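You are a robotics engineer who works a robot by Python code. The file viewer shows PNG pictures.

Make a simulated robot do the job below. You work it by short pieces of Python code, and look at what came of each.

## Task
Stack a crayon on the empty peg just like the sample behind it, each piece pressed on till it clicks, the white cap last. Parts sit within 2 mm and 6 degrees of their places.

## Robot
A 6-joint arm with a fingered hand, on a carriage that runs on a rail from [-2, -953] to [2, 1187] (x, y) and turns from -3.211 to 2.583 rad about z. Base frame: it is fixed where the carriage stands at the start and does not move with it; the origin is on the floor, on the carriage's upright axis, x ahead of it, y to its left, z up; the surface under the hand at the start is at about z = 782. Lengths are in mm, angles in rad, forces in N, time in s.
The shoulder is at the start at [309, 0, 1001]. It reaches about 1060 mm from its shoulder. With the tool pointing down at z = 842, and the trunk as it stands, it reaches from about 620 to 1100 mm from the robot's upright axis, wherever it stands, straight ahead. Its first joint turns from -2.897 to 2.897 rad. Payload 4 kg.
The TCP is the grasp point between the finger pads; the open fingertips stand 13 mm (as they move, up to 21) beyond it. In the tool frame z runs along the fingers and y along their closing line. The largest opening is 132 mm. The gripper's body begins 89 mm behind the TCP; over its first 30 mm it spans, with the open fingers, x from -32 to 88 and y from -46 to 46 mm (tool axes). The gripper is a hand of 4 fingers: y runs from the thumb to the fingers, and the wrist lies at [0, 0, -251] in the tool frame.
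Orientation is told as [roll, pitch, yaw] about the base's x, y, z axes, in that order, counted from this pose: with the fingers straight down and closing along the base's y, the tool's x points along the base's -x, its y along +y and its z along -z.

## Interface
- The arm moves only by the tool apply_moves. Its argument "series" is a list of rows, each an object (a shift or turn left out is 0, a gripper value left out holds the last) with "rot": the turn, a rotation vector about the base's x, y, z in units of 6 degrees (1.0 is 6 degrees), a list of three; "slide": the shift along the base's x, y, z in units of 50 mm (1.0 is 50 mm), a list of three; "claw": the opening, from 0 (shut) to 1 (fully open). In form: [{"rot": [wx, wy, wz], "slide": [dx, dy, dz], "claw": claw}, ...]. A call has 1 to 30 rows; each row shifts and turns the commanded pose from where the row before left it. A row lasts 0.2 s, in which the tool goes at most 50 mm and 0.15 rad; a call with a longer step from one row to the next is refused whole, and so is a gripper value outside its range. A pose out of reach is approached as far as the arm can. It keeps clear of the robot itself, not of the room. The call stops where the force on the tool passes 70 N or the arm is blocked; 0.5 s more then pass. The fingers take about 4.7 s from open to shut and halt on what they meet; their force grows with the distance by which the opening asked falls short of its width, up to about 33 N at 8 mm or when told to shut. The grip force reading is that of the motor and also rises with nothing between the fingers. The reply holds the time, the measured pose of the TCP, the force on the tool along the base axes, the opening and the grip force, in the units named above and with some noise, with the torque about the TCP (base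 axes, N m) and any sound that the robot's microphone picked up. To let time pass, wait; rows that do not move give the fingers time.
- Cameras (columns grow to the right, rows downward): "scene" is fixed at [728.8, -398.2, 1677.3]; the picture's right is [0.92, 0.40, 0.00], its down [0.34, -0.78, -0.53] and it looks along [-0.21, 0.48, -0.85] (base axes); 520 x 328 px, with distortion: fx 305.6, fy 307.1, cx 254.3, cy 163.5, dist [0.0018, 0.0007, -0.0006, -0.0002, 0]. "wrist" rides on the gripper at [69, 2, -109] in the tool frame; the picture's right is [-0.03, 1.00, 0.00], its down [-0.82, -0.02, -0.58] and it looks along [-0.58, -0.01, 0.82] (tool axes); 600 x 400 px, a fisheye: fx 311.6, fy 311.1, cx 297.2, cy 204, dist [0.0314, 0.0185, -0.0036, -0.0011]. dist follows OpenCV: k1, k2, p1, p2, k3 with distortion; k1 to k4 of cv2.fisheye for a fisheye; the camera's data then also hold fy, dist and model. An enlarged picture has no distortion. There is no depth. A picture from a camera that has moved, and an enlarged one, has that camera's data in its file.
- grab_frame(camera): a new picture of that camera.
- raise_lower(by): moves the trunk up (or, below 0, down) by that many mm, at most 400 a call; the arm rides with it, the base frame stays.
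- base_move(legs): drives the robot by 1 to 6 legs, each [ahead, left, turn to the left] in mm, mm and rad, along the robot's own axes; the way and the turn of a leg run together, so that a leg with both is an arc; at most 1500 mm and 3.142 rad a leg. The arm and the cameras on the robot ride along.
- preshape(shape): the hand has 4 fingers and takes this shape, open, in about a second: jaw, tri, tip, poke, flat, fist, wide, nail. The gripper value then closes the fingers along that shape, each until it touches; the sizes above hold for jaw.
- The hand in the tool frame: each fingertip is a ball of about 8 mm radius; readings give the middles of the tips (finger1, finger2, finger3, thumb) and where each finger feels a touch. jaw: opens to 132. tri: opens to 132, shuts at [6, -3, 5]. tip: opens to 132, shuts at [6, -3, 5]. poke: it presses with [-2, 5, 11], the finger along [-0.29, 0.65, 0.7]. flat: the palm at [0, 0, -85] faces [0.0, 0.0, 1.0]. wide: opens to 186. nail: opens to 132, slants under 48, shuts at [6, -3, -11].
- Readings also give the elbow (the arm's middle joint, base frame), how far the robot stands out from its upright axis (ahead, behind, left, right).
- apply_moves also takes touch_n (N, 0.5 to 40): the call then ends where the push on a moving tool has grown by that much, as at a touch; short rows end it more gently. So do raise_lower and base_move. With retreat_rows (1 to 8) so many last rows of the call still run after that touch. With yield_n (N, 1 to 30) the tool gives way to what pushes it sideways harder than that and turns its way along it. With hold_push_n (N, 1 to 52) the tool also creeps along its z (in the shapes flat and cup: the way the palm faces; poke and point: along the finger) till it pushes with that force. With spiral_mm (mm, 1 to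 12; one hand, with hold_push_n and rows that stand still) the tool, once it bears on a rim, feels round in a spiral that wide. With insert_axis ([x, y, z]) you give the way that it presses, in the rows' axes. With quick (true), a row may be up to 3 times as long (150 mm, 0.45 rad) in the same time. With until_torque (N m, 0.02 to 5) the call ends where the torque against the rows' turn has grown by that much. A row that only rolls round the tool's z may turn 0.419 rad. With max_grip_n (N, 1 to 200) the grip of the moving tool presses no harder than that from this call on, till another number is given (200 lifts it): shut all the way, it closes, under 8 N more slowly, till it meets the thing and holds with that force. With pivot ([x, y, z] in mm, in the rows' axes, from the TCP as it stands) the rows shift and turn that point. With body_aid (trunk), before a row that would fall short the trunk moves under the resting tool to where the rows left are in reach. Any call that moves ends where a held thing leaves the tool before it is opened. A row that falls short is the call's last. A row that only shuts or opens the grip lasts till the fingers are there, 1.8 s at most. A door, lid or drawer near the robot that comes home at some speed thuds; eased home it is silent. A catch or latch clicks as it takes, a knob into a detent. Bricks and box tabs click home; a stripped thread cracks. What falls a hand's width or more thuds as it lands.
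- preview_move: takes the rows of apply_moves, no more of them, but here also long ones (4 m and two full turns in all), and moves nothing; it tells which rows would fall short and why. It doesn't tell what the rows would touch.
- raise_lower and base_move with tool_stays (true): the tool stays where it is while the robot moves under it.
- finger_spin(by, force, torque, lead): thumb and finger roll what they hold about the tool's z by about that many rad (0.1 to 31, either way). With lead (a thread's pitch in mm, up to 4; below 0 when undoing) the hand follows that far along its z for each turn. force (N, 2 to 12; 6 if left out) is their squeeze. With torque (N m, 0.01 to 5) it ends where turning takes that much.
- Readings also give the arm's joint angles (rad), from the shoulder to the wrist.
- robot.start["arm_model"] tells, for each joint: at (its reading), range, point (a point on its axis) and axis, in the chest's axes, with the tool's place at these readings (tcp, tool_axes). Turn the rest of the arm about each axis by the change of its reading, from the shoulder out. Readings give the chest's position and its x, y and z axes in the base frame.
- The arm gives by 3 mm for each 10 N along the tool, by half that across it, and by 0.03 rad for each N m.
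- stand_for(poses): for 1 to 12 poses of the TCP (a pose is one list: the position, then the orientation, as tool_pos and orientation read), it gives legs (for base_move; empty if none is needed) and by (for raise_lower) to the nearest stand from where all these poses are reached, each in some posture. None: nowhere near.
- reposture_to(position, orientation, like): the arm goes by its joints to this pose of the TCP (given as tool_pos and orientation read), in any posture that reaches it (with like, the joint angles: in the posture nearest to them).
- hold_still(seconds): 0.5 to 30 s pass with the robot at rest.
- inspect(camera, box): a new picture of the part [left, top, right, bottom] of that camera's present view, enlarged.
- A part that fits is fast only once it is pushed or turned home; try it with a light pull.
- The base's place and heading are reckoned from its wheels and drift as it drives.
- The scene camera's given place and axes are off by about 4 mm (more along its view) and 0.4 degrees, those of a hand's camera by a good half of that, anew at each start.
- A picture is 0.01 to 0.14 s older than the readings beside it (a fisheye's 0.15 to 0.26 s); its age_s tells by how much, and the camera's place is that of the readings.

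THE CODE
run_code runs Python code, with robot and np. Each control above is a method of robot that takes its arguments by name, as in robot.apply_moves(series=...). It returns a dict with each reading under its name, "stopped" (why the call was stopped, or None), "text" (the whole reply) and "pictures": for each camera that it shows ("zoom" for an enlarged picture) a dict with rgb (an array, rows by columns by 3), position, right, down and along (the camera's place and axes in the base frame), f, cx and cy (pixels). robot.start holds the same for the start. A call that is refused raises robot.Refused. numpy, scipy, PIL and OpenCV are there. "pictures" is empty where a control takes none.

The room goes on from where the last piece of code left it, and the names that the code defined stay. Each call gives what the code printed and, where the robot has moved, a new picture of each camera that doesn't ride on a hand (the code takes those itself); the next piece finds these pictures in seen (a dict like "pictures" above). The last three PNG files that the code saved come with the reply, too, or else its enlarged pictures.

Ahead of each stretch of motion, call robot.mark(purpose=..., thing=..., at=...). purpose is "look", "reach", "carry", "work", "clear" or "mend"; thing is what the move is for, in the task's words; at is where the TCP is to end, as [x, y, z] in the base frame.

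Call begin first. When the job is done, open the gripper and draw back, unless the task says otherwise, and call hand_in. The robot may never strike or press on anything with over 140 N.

Request:
begin()

```text
The code runs in /workdir/runs/start0.
t: 0.0
tool_pos: [626.4, 410.2, 1112.2]
orientation: [-0.001, -0.001, 0.0]
contact_force: [0.0, -0.3, 0.8]
ft_torque: [-0.04, 0.0, 0.01]
opening: 131.6
grip_force: 0.2
shape: jaw
fingertips: [[17.3, 74.0, 5.8], [-18.1, 73.9, 4.8], [-18.5, -73.5, 5.0], [18.1, -74.2, 4.4]]
joint angles: [-0.911, 0.246, 0.0, 1.534, 0.0, 1.361, -0.66]
elbow: [397.1, 116.0, 1403.2]
trunk travel left (down, up): [-316.0, 312.0]
robot x, y, heading: [-2.2, -2.0, -0.0]
stands out: [681.0, 300.0, 1417.0, 1183.0]
chest position: [310.0, -1.2, 1001.9]
chest axes: [[1.0, 0.0, 0.0], [0.0, 1.0, 0.0], [0.0, 0.0, 1.0]]
at 0 s; pictures: scene
```

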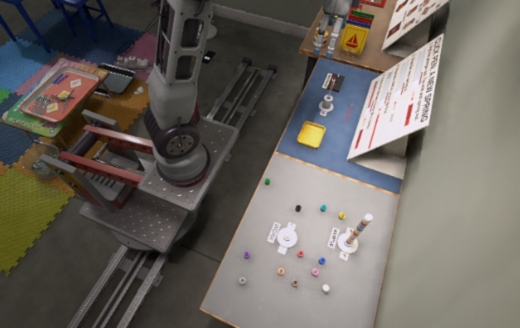

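```python
print({k:(v if k not in ('pictures',) else list(v)) for k,v in robot.start.items()})
from PIL import Image
r1=robot.inspect(camera="scene", box=[225,170,395,310])
r2=robot.inspect(camera="scene", box=[315,200,395,265])
r3=robot.grab_frame(camera="wrist")
for n,r in (('a',r1),('b',r2),('c',r3)):
    for k,p in r['pictures'].items():
        Image.fromarray(p['rgb']).save(n+'.png'); print(k,p['rgb'].shape,{a:b for a,b in p.items() if a!='rgb'})
```

```text
{'stopped': None, 'text': 't: 0.0\ntool_pos: [626.4, 410.2, 1112.2]\norientation: [-0.001, -0.001, 0.0]\ncontact_force: [0.0, -0.3, 0.8]\nft_torque: [-0.04, 0.0, 0.01]\nopening: 131.6\ngrip_force: 0.2\nshape: jaw\nfingertips: [[17.3, 74.0, 5.8], [-18.1, 73.9, 4.8], [-18.5, -73.5, 5.0], [18.1, -74.2, 4.4]]\njoint angles: [-0.911, 0.246, 0.0, 1.534, 0.0, 1.361, -0.66]\nelbow: [397.1, 116.0, 1403.2]\ntrunk travel left (down, up): [-316.0, 312.0]\nrobot x, y, heading: [-2.2, -2.0, -0.0]\nstands out: [681.0, 300.0, 1417.0, 1183.0]\nchest position: [310.0, -1.2, 1001.9]\nchest axes: [[1.0, 0.0, 0.0], [0.0, 1.0, 0.0], [0.0, 0.0, 1.0]]', 't': 0.0, 'tool_pos': [626.4, 410.2, 1112.2], 'orientation': [-0.001, -0.001, 0.0], 'contact_force': [0.0, -0.3, 0.8], 'ft_torque': [-0.04, 0.0, 0.01], 'opening': 131.6, 'grip_force': 0.2, 'shape': 'jaw', 'fingertips': [[17.3, 74.0, 5.8], [-18.1, 73.9, 4.8], [-18.5, -73.5, 5.0], [18.1, -74.2, 4.4]], 'joint angles': [-0.911, 0.246, 0.0, 1.534, 0.0, 1.361, -0.66], 'elbow': [397.1, 116.0, 1403.2], 'trunk travel left (down, up)': [-316.0, 312.0], 'robot x, y, heading': [-2.2, -2.0, -0.0], 'stands out': [681.0, 300.0, 1417.0, 1183.0], 'chest position': [310.0, -1.2, 1001.9], 'chest axes': [[1.0, 0.0, 0.0], [0.0, 1.0, 0.0], [0.0, 0.0, 1.0]], 'pictures': ['scene', 'wrist'], 'arm_model': {'at':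 [-0.91159, 0.24662, 0.0, 1.53362, -0.00017, 1.36153, -0.65921], 'range': [[-2.86234, 2.86234], [-1.46608, 2.05949], [0.0, 0.0], [0.03491, 2.56563], [-2.86234, 2.86234], [-2.00713, 2.00713], [-3.00197, 3.00197]], 'point': [[0.0, 0.0, -162.5], [0.0, 0.0, 0.0], [19.0, 24.6, 123.4], [87.2, 112.5, 401.4], [164.4, 212.2, 415.5], [317.5, 409.9, 362.4], [317.5, 409.8, 292.4]], 'axis': [[0.0, 0.0, -1.0], [-0.7905, 0.6124, 0.0], [0.0, 0.0, 0.0], [-0.7905, 0.6124, 0.0], [0.5991, 0.7732, -0.2079], [-0.7905, 0.6124, -0.0001], [0.0, -0.0002, -1.0]], 'slides': [False, False, False, False, False, False, False], 'tcp': [317.5, 409.8, 111.0], 'tool_axes': [[-1.0, 0.0, 0.0], [0.0, 1.0, -0.0002], [0.0, -0.0002, -1.0]]}}
zoom (327, 520, 3) {'position': array([ 728.8, -398.2, 1677.3]), 'right': array([0.9183, 0.396 , 0.    ]), 'down': array([ 0.3366, -0.7807, -0.5266]), 'along': array([-0.2085,  0.4835, -0.8501]), 'f': 717.9, 'cx': 129.1, 'cy': -15.3, 'age_s': 0.092}
zoom (327, 520, 3) {'position': array([ 728.8, -398.2, 1677.3]), 'right': array([0.9183, 0.396 , 0.    ]), 'down': array([ 0.3366, -0.7807, -0.5266]), 'along': array([-0.2085,  0.4835, -0.8501]), 'f': 1547.0, 'cx': -249.8, 'cy': -184.1, 'age_s': 0.092}
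wrist (400, 600, 3) {'position': array([ 557.9,  411.9, 1222.5]), 'right': array([2.440e-02, 9.997e-01, 4.000e-04]), 'down': array([ 0.8154, -0.0202,  0.5786]), 'along': array([ 0.5784, -0.0138, -0.8156]), 'f': 311.6, 'cx': 297.2, 'cy': 204.0, 'fy': 311.1, 'dist': array([ 0.0314,  0.0185, -0.0036, -0.0011]), 'model': 'fisheye', 'age_s': 0.156}
at 0 s; pictures: a.png, b.png, c.png
```

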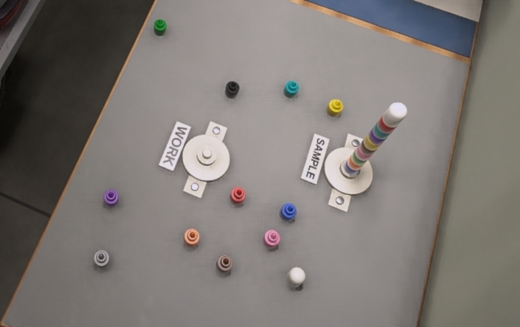

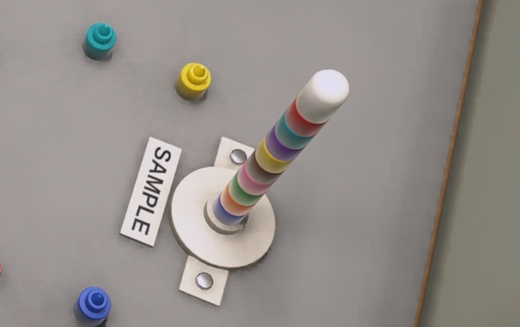

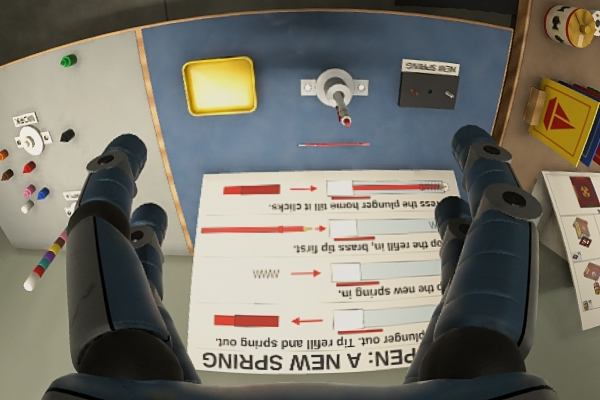

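```python
import cv2
def zoom(cam,box,name=None,scale=1):
    r=robot.inspect(camera=cam,box=box); p=r['pictures']['zoom']
    if name:
        im=Image.fromarray(p['rgb'])
        if scale!=1: im=im.resize((int(im.width*scale),int(im.height*scale)),Image.LANCZOS)
        im.save(name)
    return p
zs=zoom('scene',[320,205,400,257],'a.png',2)
zw=zoom('scene',[255,215,335,267],'b.png',2)
zp=zoom('scene',[265,248,345,300],'c.png',2)
for z in (zs,zw,zp): print({a:b for a,b in z.items() if a!='rgb'})
```

```text
{'position': array([ 728.8, -398.2, 1677.3]), 'right': array([0.9183, 0.396 , 0.    ]), 'down': array([ 0.3366, -0.7807, -0.5266]), 'along': array([-0.2085,  0.4835, -0.8501]), 'f': 1933.1, 'cx': -408.6, 'cy': -261.5, 'age_s': 0.092}
{'position': array([ 728.8, -398.2, 1677.3]), 'right': array([0.9183, 0.396 , 0.    ]), 'down': array([ 0.3366, -0.7807, -0.5266]), 'along': array([-0.2085,  0.4835, -0.8501]), 'f': 1933.1, 'cx': 2.4, 'cy': -324.4, 'age_s': 0.092}
{'position': array([ 728.8, -398.2, 1677.3]), 'right': array([0.9183, 0.396 , 0.    ]), 'down': array([ 0.3366, -0.7807, -0.5266]), 'along': array([-0.2085,  0.4835, -0.8501]), 'f': 1933.1, 'cx': -60.7, 'cy': -532.3, 'age_s': 0.092}
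at 0 s; pictures: a.png, b.png, c.png
```

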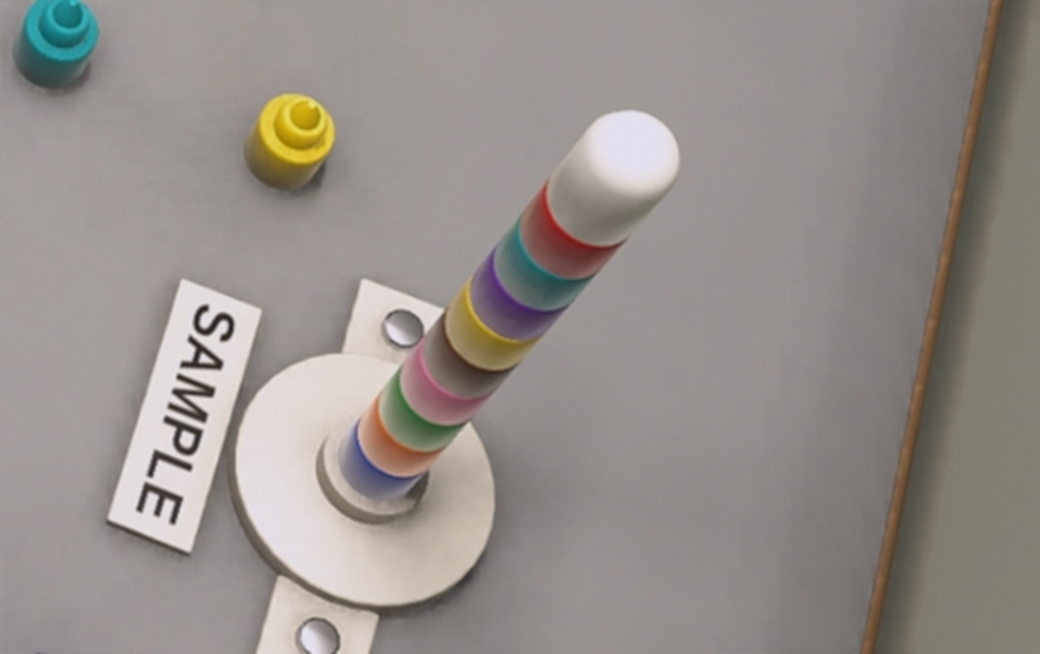

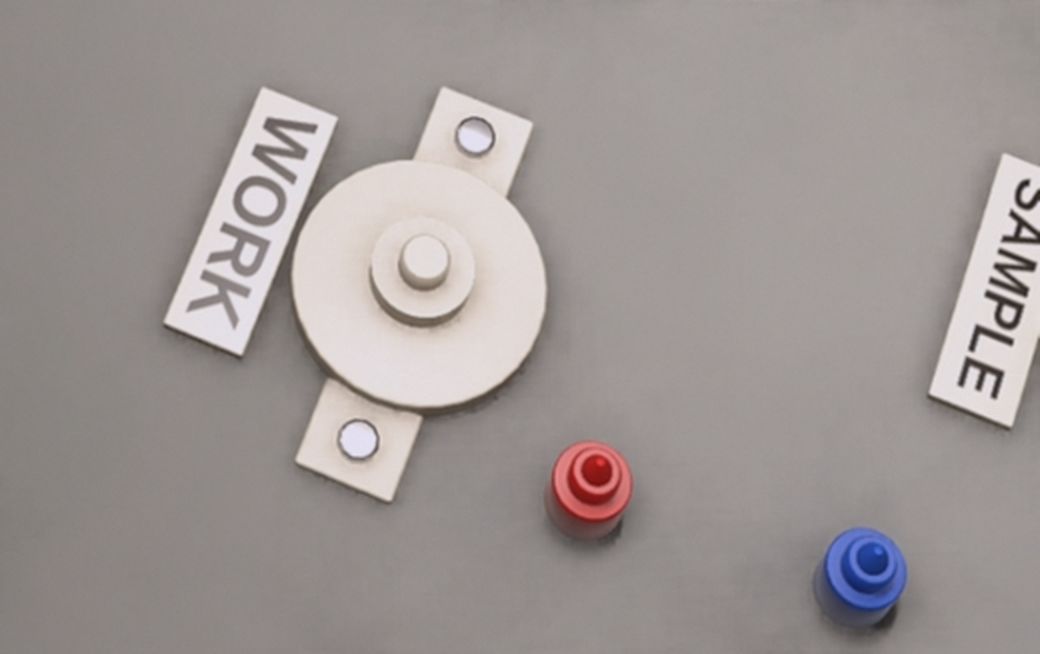

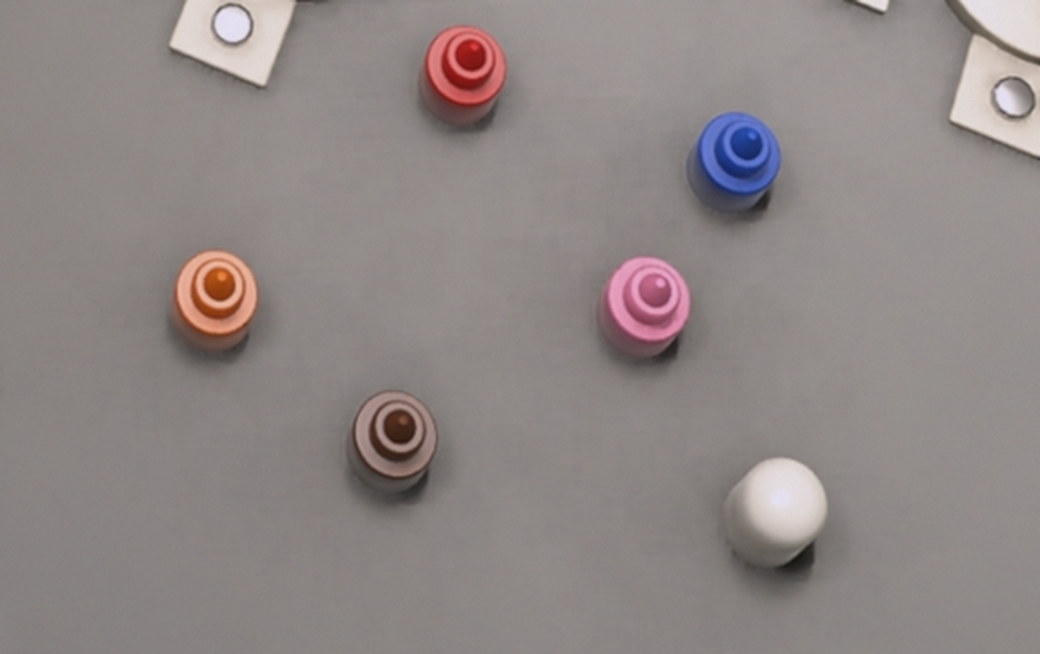

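```python
def ray(p,u,v):
    d=np.array(p['along'])+np.array(p['right'])*(u-p['cx'])/p['f']+np.array(p['down'])*(v-p['cy'])/p.get('fy',p['f'])
    return np.array(p['position']),d/np.linalg.norm(d)
def onz(p,u,v,z):
    o,d=ray(p,u,v); return o+d*(z-o[2])/d[2]
def proj(p,X):
    X=np.atleast_2d(X)-p['position']; z=X@p['along']
    return np.c_[p['cx']+p['f']*(X@p['right'])/z,p['cy']+p.get('fy',p['f'])*(X@p['down'])/z]
print('peg',onz(zw,419/2,284/2,790),onz(zw,423/2,268/2,800),onz(zw,425/2,256/2,808))
print('disc dia',np.linalg.norm(onz(zw,292/2,284/2,790)-onz(zw,547/2,284/2,790)))
print('sample',onz(zs,364/2,480/2,790))
print('red dia',np.linalg.norm(onz(zw,552/2,480/2,800)-onz(zw,632/2,480/2,800)),onz(zw,592/2,480/2,800))
for n,(u,v) in dict(red=(465,66),blue=(738,153),orange=(216,292),pink=(648,298),brown=(395,433),white=(780,505)).items():
    print(n,onz(zp,u/2,v/2,800))
w1=zoom('wrist',[0,200,120,300],'a.png',2)
w2=zoom('wrist',[0,100,120,220],'b.png',2)
zg=zoom('scene',[225,240,305,292],'c.png',2)
for z in (w1,w2): print({a:b for a,b in z.items() if a!='rgb'})
```

```text
peg [702.55061459 -91.67538988 790.        ] [702.38989279 -91.17667241 800.        ] [702.07796771 -91.11841645 808.        ]
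disc dia 59.89402391423127
sample [872.12383225 -36.74737031 790.        ]
red dia 18.084435417830626 [ 754.36054137 -122.29271454  800.        ]
red [ 754.32520176 -122.74925145  800.        ]
blue [ 816.56216343 -116.98614511  800.        ]
orange [ 720.1089408  -191.25049288  800.        ]
pink [ 807.47443771 -154.9590802   800.        ]
brown [ 765.86989895 -203.45860603  800.        ]
white [ 846.10447427 -184.72478184  800.        ]
{'position': array([ 557.9,  411.9, 1222.5]), 'right': array([2.440e-02, 9.997e-01, 4.000e-04]), 'down': array([ 0.8154, -0.0202,  0.5786]), 'along': array([ 0.5784, -0.0138, -0.8156]), 'f': 814.4, 'cx': 1112.9, 'cy': 127.0, 'age_s': 0.156}
{'position': array([ 557.9,  411.9, 1222.5]), 'right': array([2.440e-02, 9.997e-01, 4.000e-04]), 'down': array([ 0.8154, -0.0202,  0.5786]), 'along': array([ 0.5784, -0.0138, -0.8156]), 'f': 804.2, 'cx': 1106.8, 'cy': 465.2, 'age_s': 0.156}
at 0 s; pictures: a.png, b.png, c.png
```

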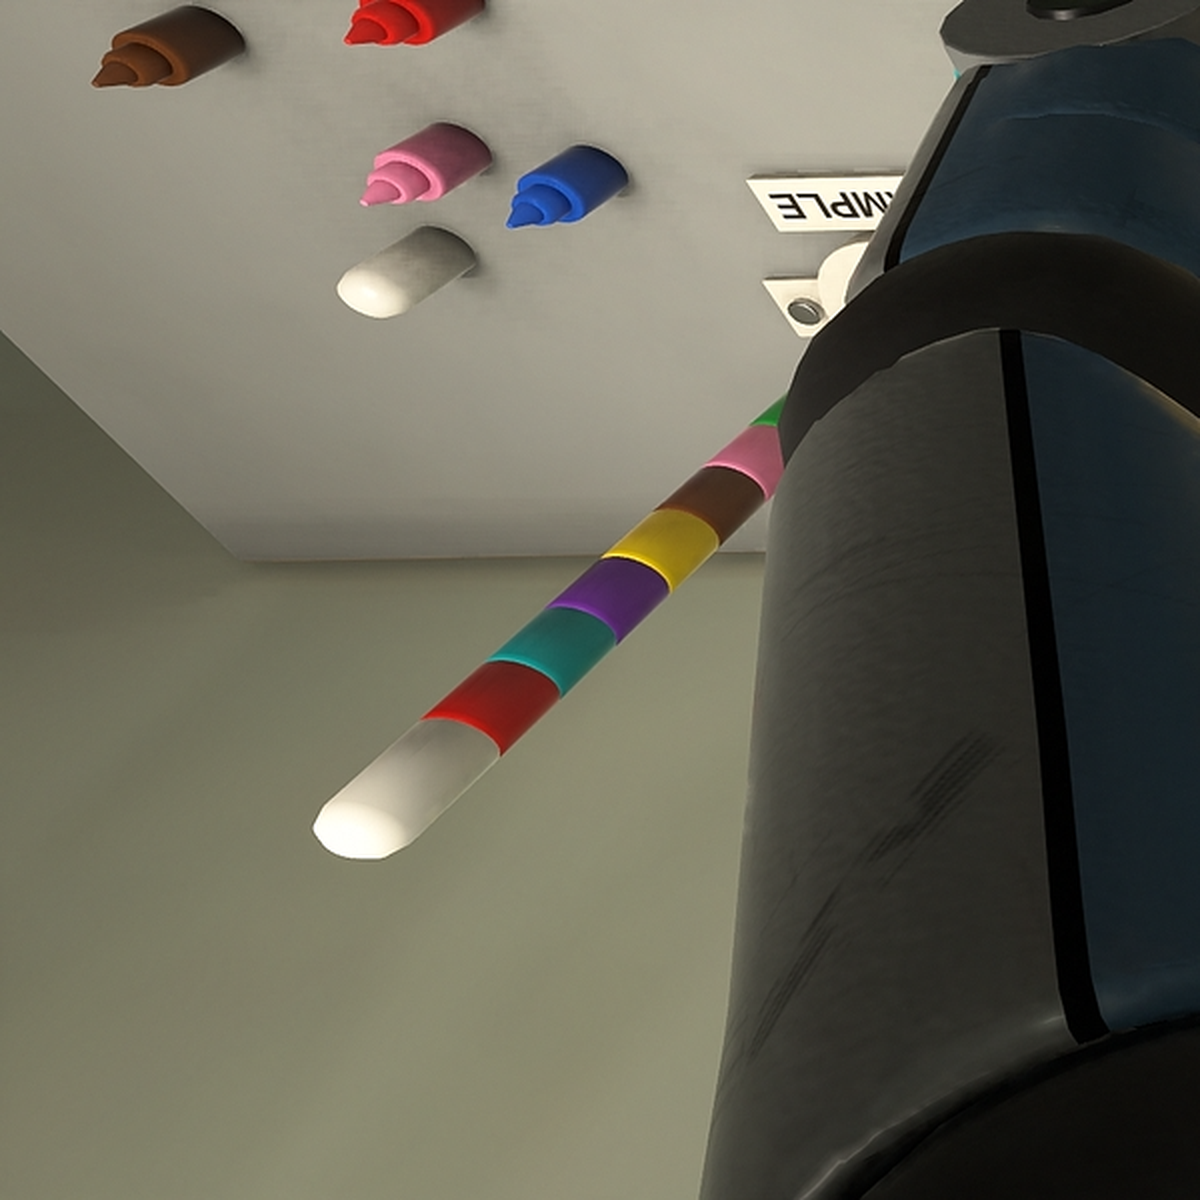

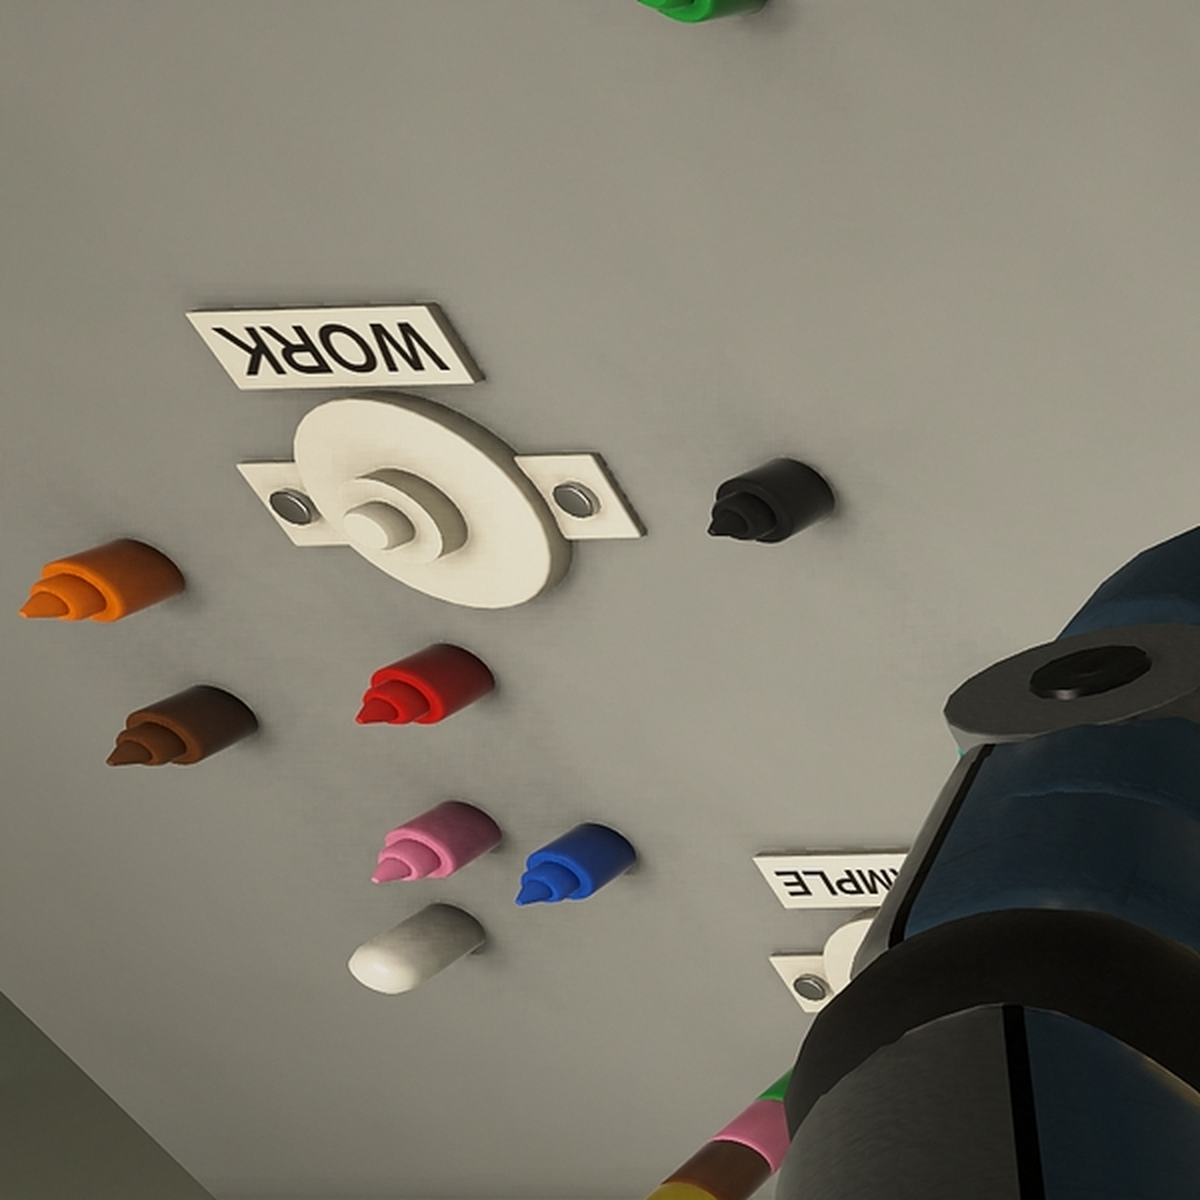

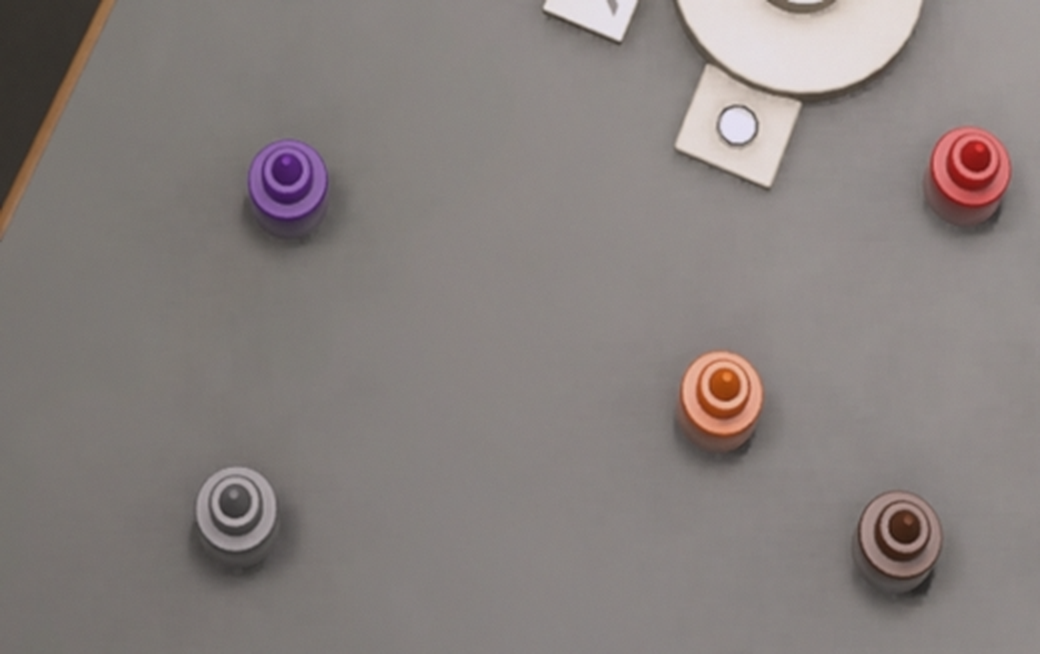

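```python
def tri(obs):
    A=np.zeros((3,3));b=np.zeros(3);L=[]
    for p,u,v in obs:
        o,d=ray(p,u,v);M=np.eye(3)-np.outer(d,d);A+=M;b+=M@o;L.append((o,M))
    X=np.linalg.solve(A,b)
    return X.round(1),[round(float(np.linalg.norm(M@(X-o))),2) for o,M in L]
tips_s=dict(red=(472,47),blue=(749,136),orange=(220,278),pink=(658,284),brown=(401,421))
tips_w=dict(red=(358,720),blue=(517,902),orange=(22,613),pink=(373,880),brown=(108,763))
for n in tips_s:
    print(n,tri([(zp,tips_s[n][0]/2,tips_s[n][1]/2),(w2,tips_w[n][0]/2,tips_w[n][1]/2)]))
print('pegtop',tri([(zw,425/2,256/2),(w2,365/2,527/2)]))
print('screw',tri([(zw,476/2,134/2),(w2,572/2,500/2)]),tri([(zw,358/2,438/2),(w2,289/2,508/2)]))
print('label',tri([(zw,263/2,87/2),(w2,432/2,305/2)]),tri([(zw,164/2,322/2),(w2,187/2,311/2)]))
print('sample top',tri([(zs,634/2,152/2),(w1,352/2,830/2)]))
zq=zoom('scene',[285,190,355,235],'a.png',2)
zr=zoom('scene',[240,165,310,215],'b.png',2)
w3=zoom('wrist',[40,40,100,80],'c.png',2)
print('purple',onz(zg,288/2,179/2,800),'gray',onz(zg,236/2,509/2,800))
```

```text
red (array([ 757.4, -121.5,  814.3]), [3.53, 3.53])
blue (array([ 819.8, -115.7,  814.5]), [3.71, 3.71])
orange (array([ 723.2, -190.7,  814.3]), [3.32, 3.32])
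pink (array([ 810.7, -154.1,  814.7]), [3.64, 3.64])
brown (array([ 769.1, -202.9,  814.7]), [3.58, 3.58])
pegtop (array([704.8, -89.8, 806.4]), [2.86, 2.86])
screw (array([705.2, -49.8, 787.3]), [2.99, 2.99]) (array([ 705.2, -129.8,  787.7]), [3.24, 3.24])
label (array([653.6, -57.8, 783.9]), [3.05, 3.05]) (array([ 653.4, -121.7,  785. ]), [2.94, 2.94])
sample top (array([874. , -34.1, 989.1]), [3.02, 3.02])
purple [ 613.59133606 -186.31913504  800.        ] gray [ 632.22483378 -255.57630292  800.        ]
at 0 s; pictures: a.png, b.png, c.png
```

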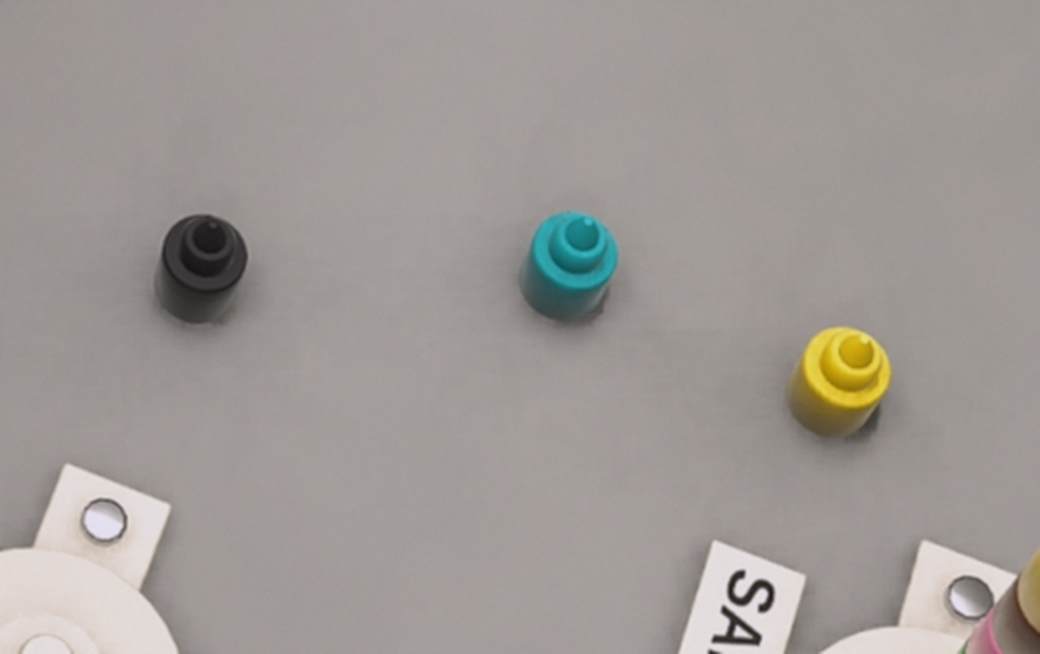

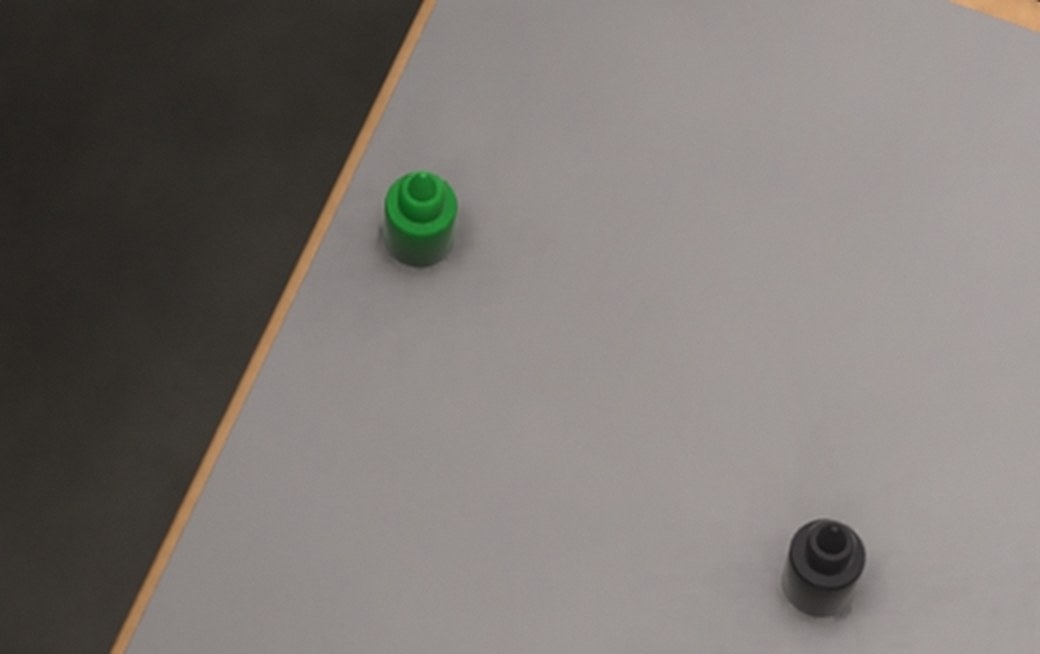

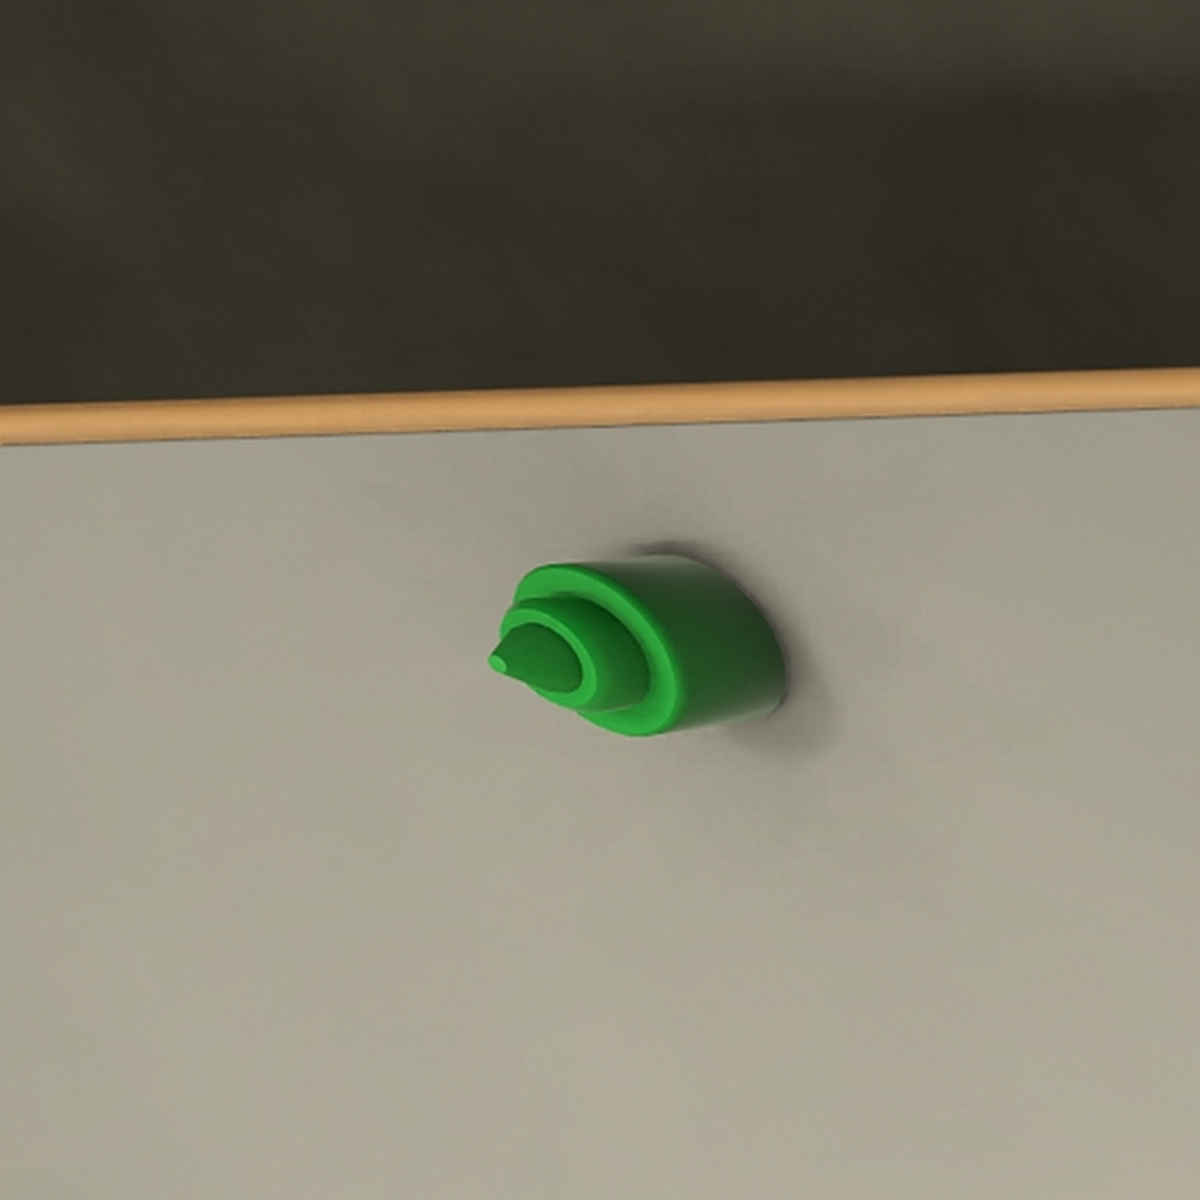

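```python
S={}
for n,(u,v) in dict(red=(465,66),blue=(738,153),orange=(216,292),pink=(648,298),brown=(395,433)).items(): S[n]=onz(zp,u/2,v/2,800)[:2]
S['white']=onz(zp,784/2,500/2,803)[:2]
S['purple']=onz(zg,288/2,179/2,800)[:2];S['gray']=onz(zg,236/2,509/2,800)[:2]
S['black']=onz(zq,204/2,253/2,800)[:2];S['teal']=onz(zq,574/2,250/2,800)[:2];S['yellow']=onz(zq,846/2,367/2,800)[:2]
S['green']=onz(zr,421/2,205/2,800)[:2]
S['peg']=onz(zw,423/2,268/2,798)[:2];S['sample']=onz(zs,364/2,480/2,790)[:2]
for k,v in S.items(): print(k,v.round(1))
order=['blue','orange','green','pink','brown','yellow','purple','teal','red','white']
poses=[[*S[n],797,0,0,0] for n in order]+[[*S['peg'],1030,0,0,0],[S['green'][0]-10,S['green'][1],900,0,0,0]]
print(robot.stand_for(poses=[[float(x) for x in p] for p in poses]))
print([m for m in dir(robot) if not m.startswith('_')])
```

```text
red [ 754.3 -122.7]
blue [ 816.6 -117. ]
orange [ 720.1 -191.3]
pink [ 807.5 -155. ]
brown [ 765.9 -203.5]
white [ 846.2 -184.2]
purple [ 613.6 -186.3]
gray [ 632.2 -255.6]
black [702.3   8.5]
teal [774.3  40.3]
yellow [834.3  37.3]
green [579.2  57.6]
peg [702.3 -90.5]
sample [872.1 -36.7]
{'stopped': None, 'text': 'legs: []\nby: -200.0', 'legs': [], 'by': -200.0, 'pictures': {}}
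['Refused', 'start']
at 0 s; pictures: scene
```

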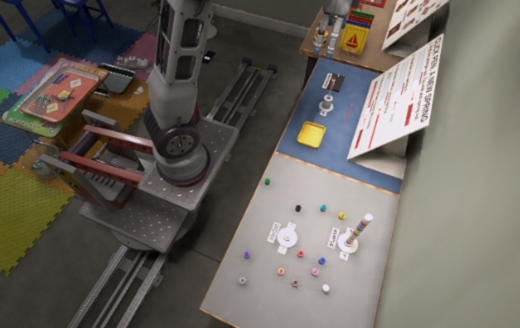

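```python
robot.mark(purpose="reach",thing="blue piece",at=[819,-116,799])
r=robot.base_move(legs=[[0,-400,0]]);print(r['text'])
r=robot.preshape(shape='tri');print(r['text'])
print(robot.stand_for(poses=[[float(x) for x in p] for p in poses]))
g=robot.grab_frame(camera='wrist');print(g.keys());p=g['pictures']['wrist'];Image.fromarray(p['rgb']).resize((1200,800),Image.LANCZOS).save('a.png')
```

```text
t: 2.4
tool_pos: [624.6, 5.3, 1112.6]
orientation: [0.001, 0.0, 0.004]
contact_force: [0.3, 0.3, -0.3]
ft_torque: [0.02, -0.03, -0.02]
opening: 131.6
grip_force: 0.1
shape: jaw
fingertips: [[17.3, 74.0, 5.8], [-18.1, 73.9, 4.8], [-18.5, -73.5, 5.0], [18.1, -74.2, 4.4]]
joint angles: [-0.911, 0.246, 0.0, 1.534, 0.0, 1.361, -0.66]
elbow: [397.0, -294.4, 1403.5]
trunk travel left (down, up): [-316.0, 312.0]
robot x, y, heading: [-1.3, -408.5, 0.003]
stands out: [682.0, 300.0, 1825.0, 777.0]
chest position: [308.5, -406.5, 1002.0]
chest axes: [[1.0, 0.0057, -0.0001], [-0.0057, 1.0, 0.0003], [0.0001, -0.0003, 1.0]]
t: 3.3
tool_pos: [623.5, 6.6, 1112.2]
orientation: [0.0, 0.0, 0.004]
contact_force: [-0.5, 0.4, 0.0]
ft_torque: [0.0, 0.03, -0.01]
opening: 131.6
grip_force: 0.0
shape: tri
fingertips: [[17.3, 74.0, 5.8], [-18.1, 73.9, 4.8], [-18.5, -73.5, 5.0], [18.1, -74.2, 4.4]]
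joint angles: [-0.911, 0.246, 0.0, 1.534, 0.0, 1.361, -0.66]
elbow: [396.1, -292.1, 1402.4]
trunk travel left (down, up): [-316.0, 312.0]
robot x, y, heading: [-1.4, -405.8, 0.008]
stands out: [681.0, 300.0, 1824.0, 778.0]
chest position: [308.4, -406.3, 1001.5]
chest axes: [[1.0, 0.0057, 0.0], [-0.0057, 1.0, 0.0], [0.0, 0.0, 1.0]]
{'stopped': None, 'text': 'legs: [[0.7, 70.4, 0.0]]\nby: 0.0', 'legs': [[0.7, 70.4, 0.0]], 'by': 0.0, 'pictures': {}}
dict_keys(['stopped', 'text', 'taken', 'pictures'])
at 3 s; pictures: scene, a.png
```

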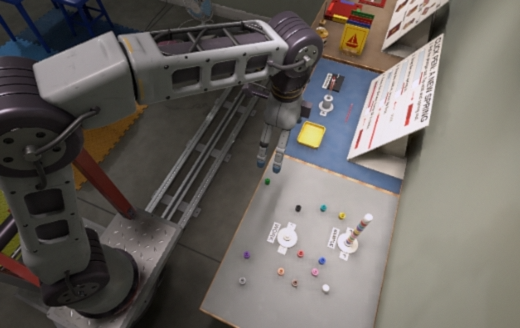

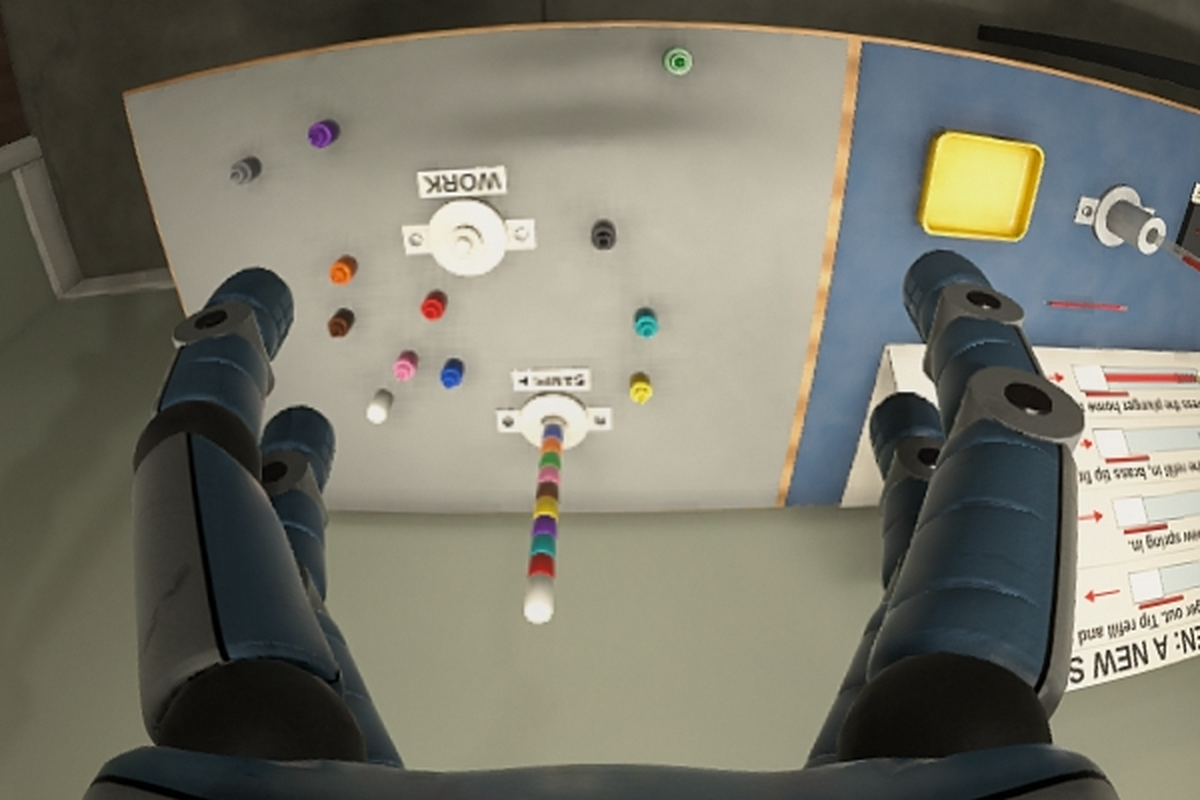

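```python
cur=np.array(r['tool_pos'])
for n,p_ in zip(order+['top','gup'],poses):
    s=robot.stand_for(poses=[[float(x) for x in p_]])
    pv=robot.preview_move(series=[{'slide':list((np.array([p_[0],p_[1],900])-cur)/50)},{'slide':[0,0,(p_[2]-900)/50]}])
    print(n,s['legs'],s['by'],pv['text'])
v1a=zoom('wrist',[150,90,280,220],'a.png',2)
v1b=zoom('wrist',[215,190,335,320],'b.png',2)
v1c=zoom('wrist',[270,100,380,210],'c.png',2)
for z in (v1a,v1b,v1c): print({a:b for a,b in z.items() if a!='rgb'})
```

```text
blue [] 0.0 every row is in reach
fingertips at the last pose, as now bent (base frame): [[798.0, -44.0, 792.0], [834.0, -43.0, 792.0], [835.0, -191.0, 792.0], [799.0, -192.0, 792.0]]
orange [] 0.0 every row is in reach
fingertips at the last pose, as now bent (base frame): [[702.0, -118.0, 792.0], [738.0, -118.0, 792.0], [738.0, -266.0, 792.0], [702.0, -266.0, 792.0]]
green [] 0.0 every row is in reach
fingertips at the last pose, as now bent (base frame): [[561.0, 131.0, 792.0], [597.0, 131.0, 792.0], [597.0, -17.0, 792.0], [561.0, -17.0, 792.0]]
pink [] 0.0 every row is in reach
fingertips at the last pose, as now bent (base frame): [[789.0, -82.0, 792.0], [825.0, -81.0, 792.0], [826.0, -229.0, 792.0], [790.0, -230.0, 792.0]]
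brown [] 0.0 every row is in reach
fingertips at the last pose, as now bent (base frame): [[747.0, -130.0, 792.0], [783.0, -130.0, 792.0], [784.0, -278.0, 792.0], [748.0, -278.0, 792.0]]
yellow [[0.7, 70.4, 0.0]] 0.0 every row is in reach
fingertips at the last pose, as now bent (base frame): [[816.0, 111.0, 792.0], [852.0, 111.0, 792.0], [853.0, -37.0, 792.0], [817.0, -37.0, 792.0]]
purple [] 0.0 every row is in reach
fingertips at the last pose, as now bent (base frame): [[595.0, -113.0, 792.0], [631.0, -113.0, 792.0], [632.0, -261.0, 792.0], [596.0, -261.0, 792.0]]
teal [] 0.0 every row is in reach
fingertips at the last pose, as now bent (base frame): [[756.0, 114.0, 792.0], [792.0, 114.0, 792.0], [793.0, -34.0, 792.0], [757.0, -34.0, 792.0]]
red [] 0.0 every row is in reach
fingertips at the last pose, as now bent (base frame): [[736.0, -49.0, 792.0], [772.0, -49.0, 792.0], [773.0, -197.0, 792.0], [737.0, -197.0, 792.0]]
white [] 0.0 every row is in reach
fingertips at the last pose, as now bent (base frame): [[828.0, -111.0, 792.0], [864.0, -111.0, 792.0], [864.0, -259.0, 792.0], [828.0, -259.0, 792.0]]
top [] 0.0 every row is in reach
fingertips at the last pose, as now bent (base frame): [[684.0, -17.0, 1025.0], [720.0, -17.0, 1025.0], [721.0, -165.0, 1025.0], [685.0, -165.0, 1025.0]]
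gup [] 0.0 every row is in reach
fingertips at the last pose, as now bent (base frame): [[551.0, 131.0, 895.0], [587.0, 131.0, 895.0], [587.0, -17.0, 895.0], [551.0, -17.0, 895.0]]
{'position': array([ 554.9,    9. , 1221.1]), 'right': array([ 1.750e-02,  9.998e-01, -8.000e-04]), 'down': array([ 0.816 , -0.0139,  0.5779]), 'along': array([ 0.5778, -0.0107, -0.8161]), 'f': 1266.9, 'cx': 670.0, 'cy': 525.1, 'age_s': 0.177}
{'position': array([ 554.9,    9. , 1221.1]), 'right': array([ 1.750e-02,  9.998e-01, -8.000e-04]), 'down': array([ 0.816 , -0.0139,  0.5779]), 'along': array([ 0.5778, -0.0107, -0.8161]), 'f': 1352.4, 'cx': 404.1, 'cy': 62.1, 'age_s': 0.177}
{'position': array([ 554.9,    9. , 1221.1]), 'right': array([ 1.750e-02,  9.998e-01, -8.000e-04]), 'down': array([ 0.816 , -0.0139,  0.5779]), 'along': array([ 0.5778, -0.0107, -0.8161]), 'f': 1606.4, 'cx': 146.9, 'cy': 568.2, 'age_s': 0.177}
at 3 s; pictures: scene, a.png, b.png, c.png
```

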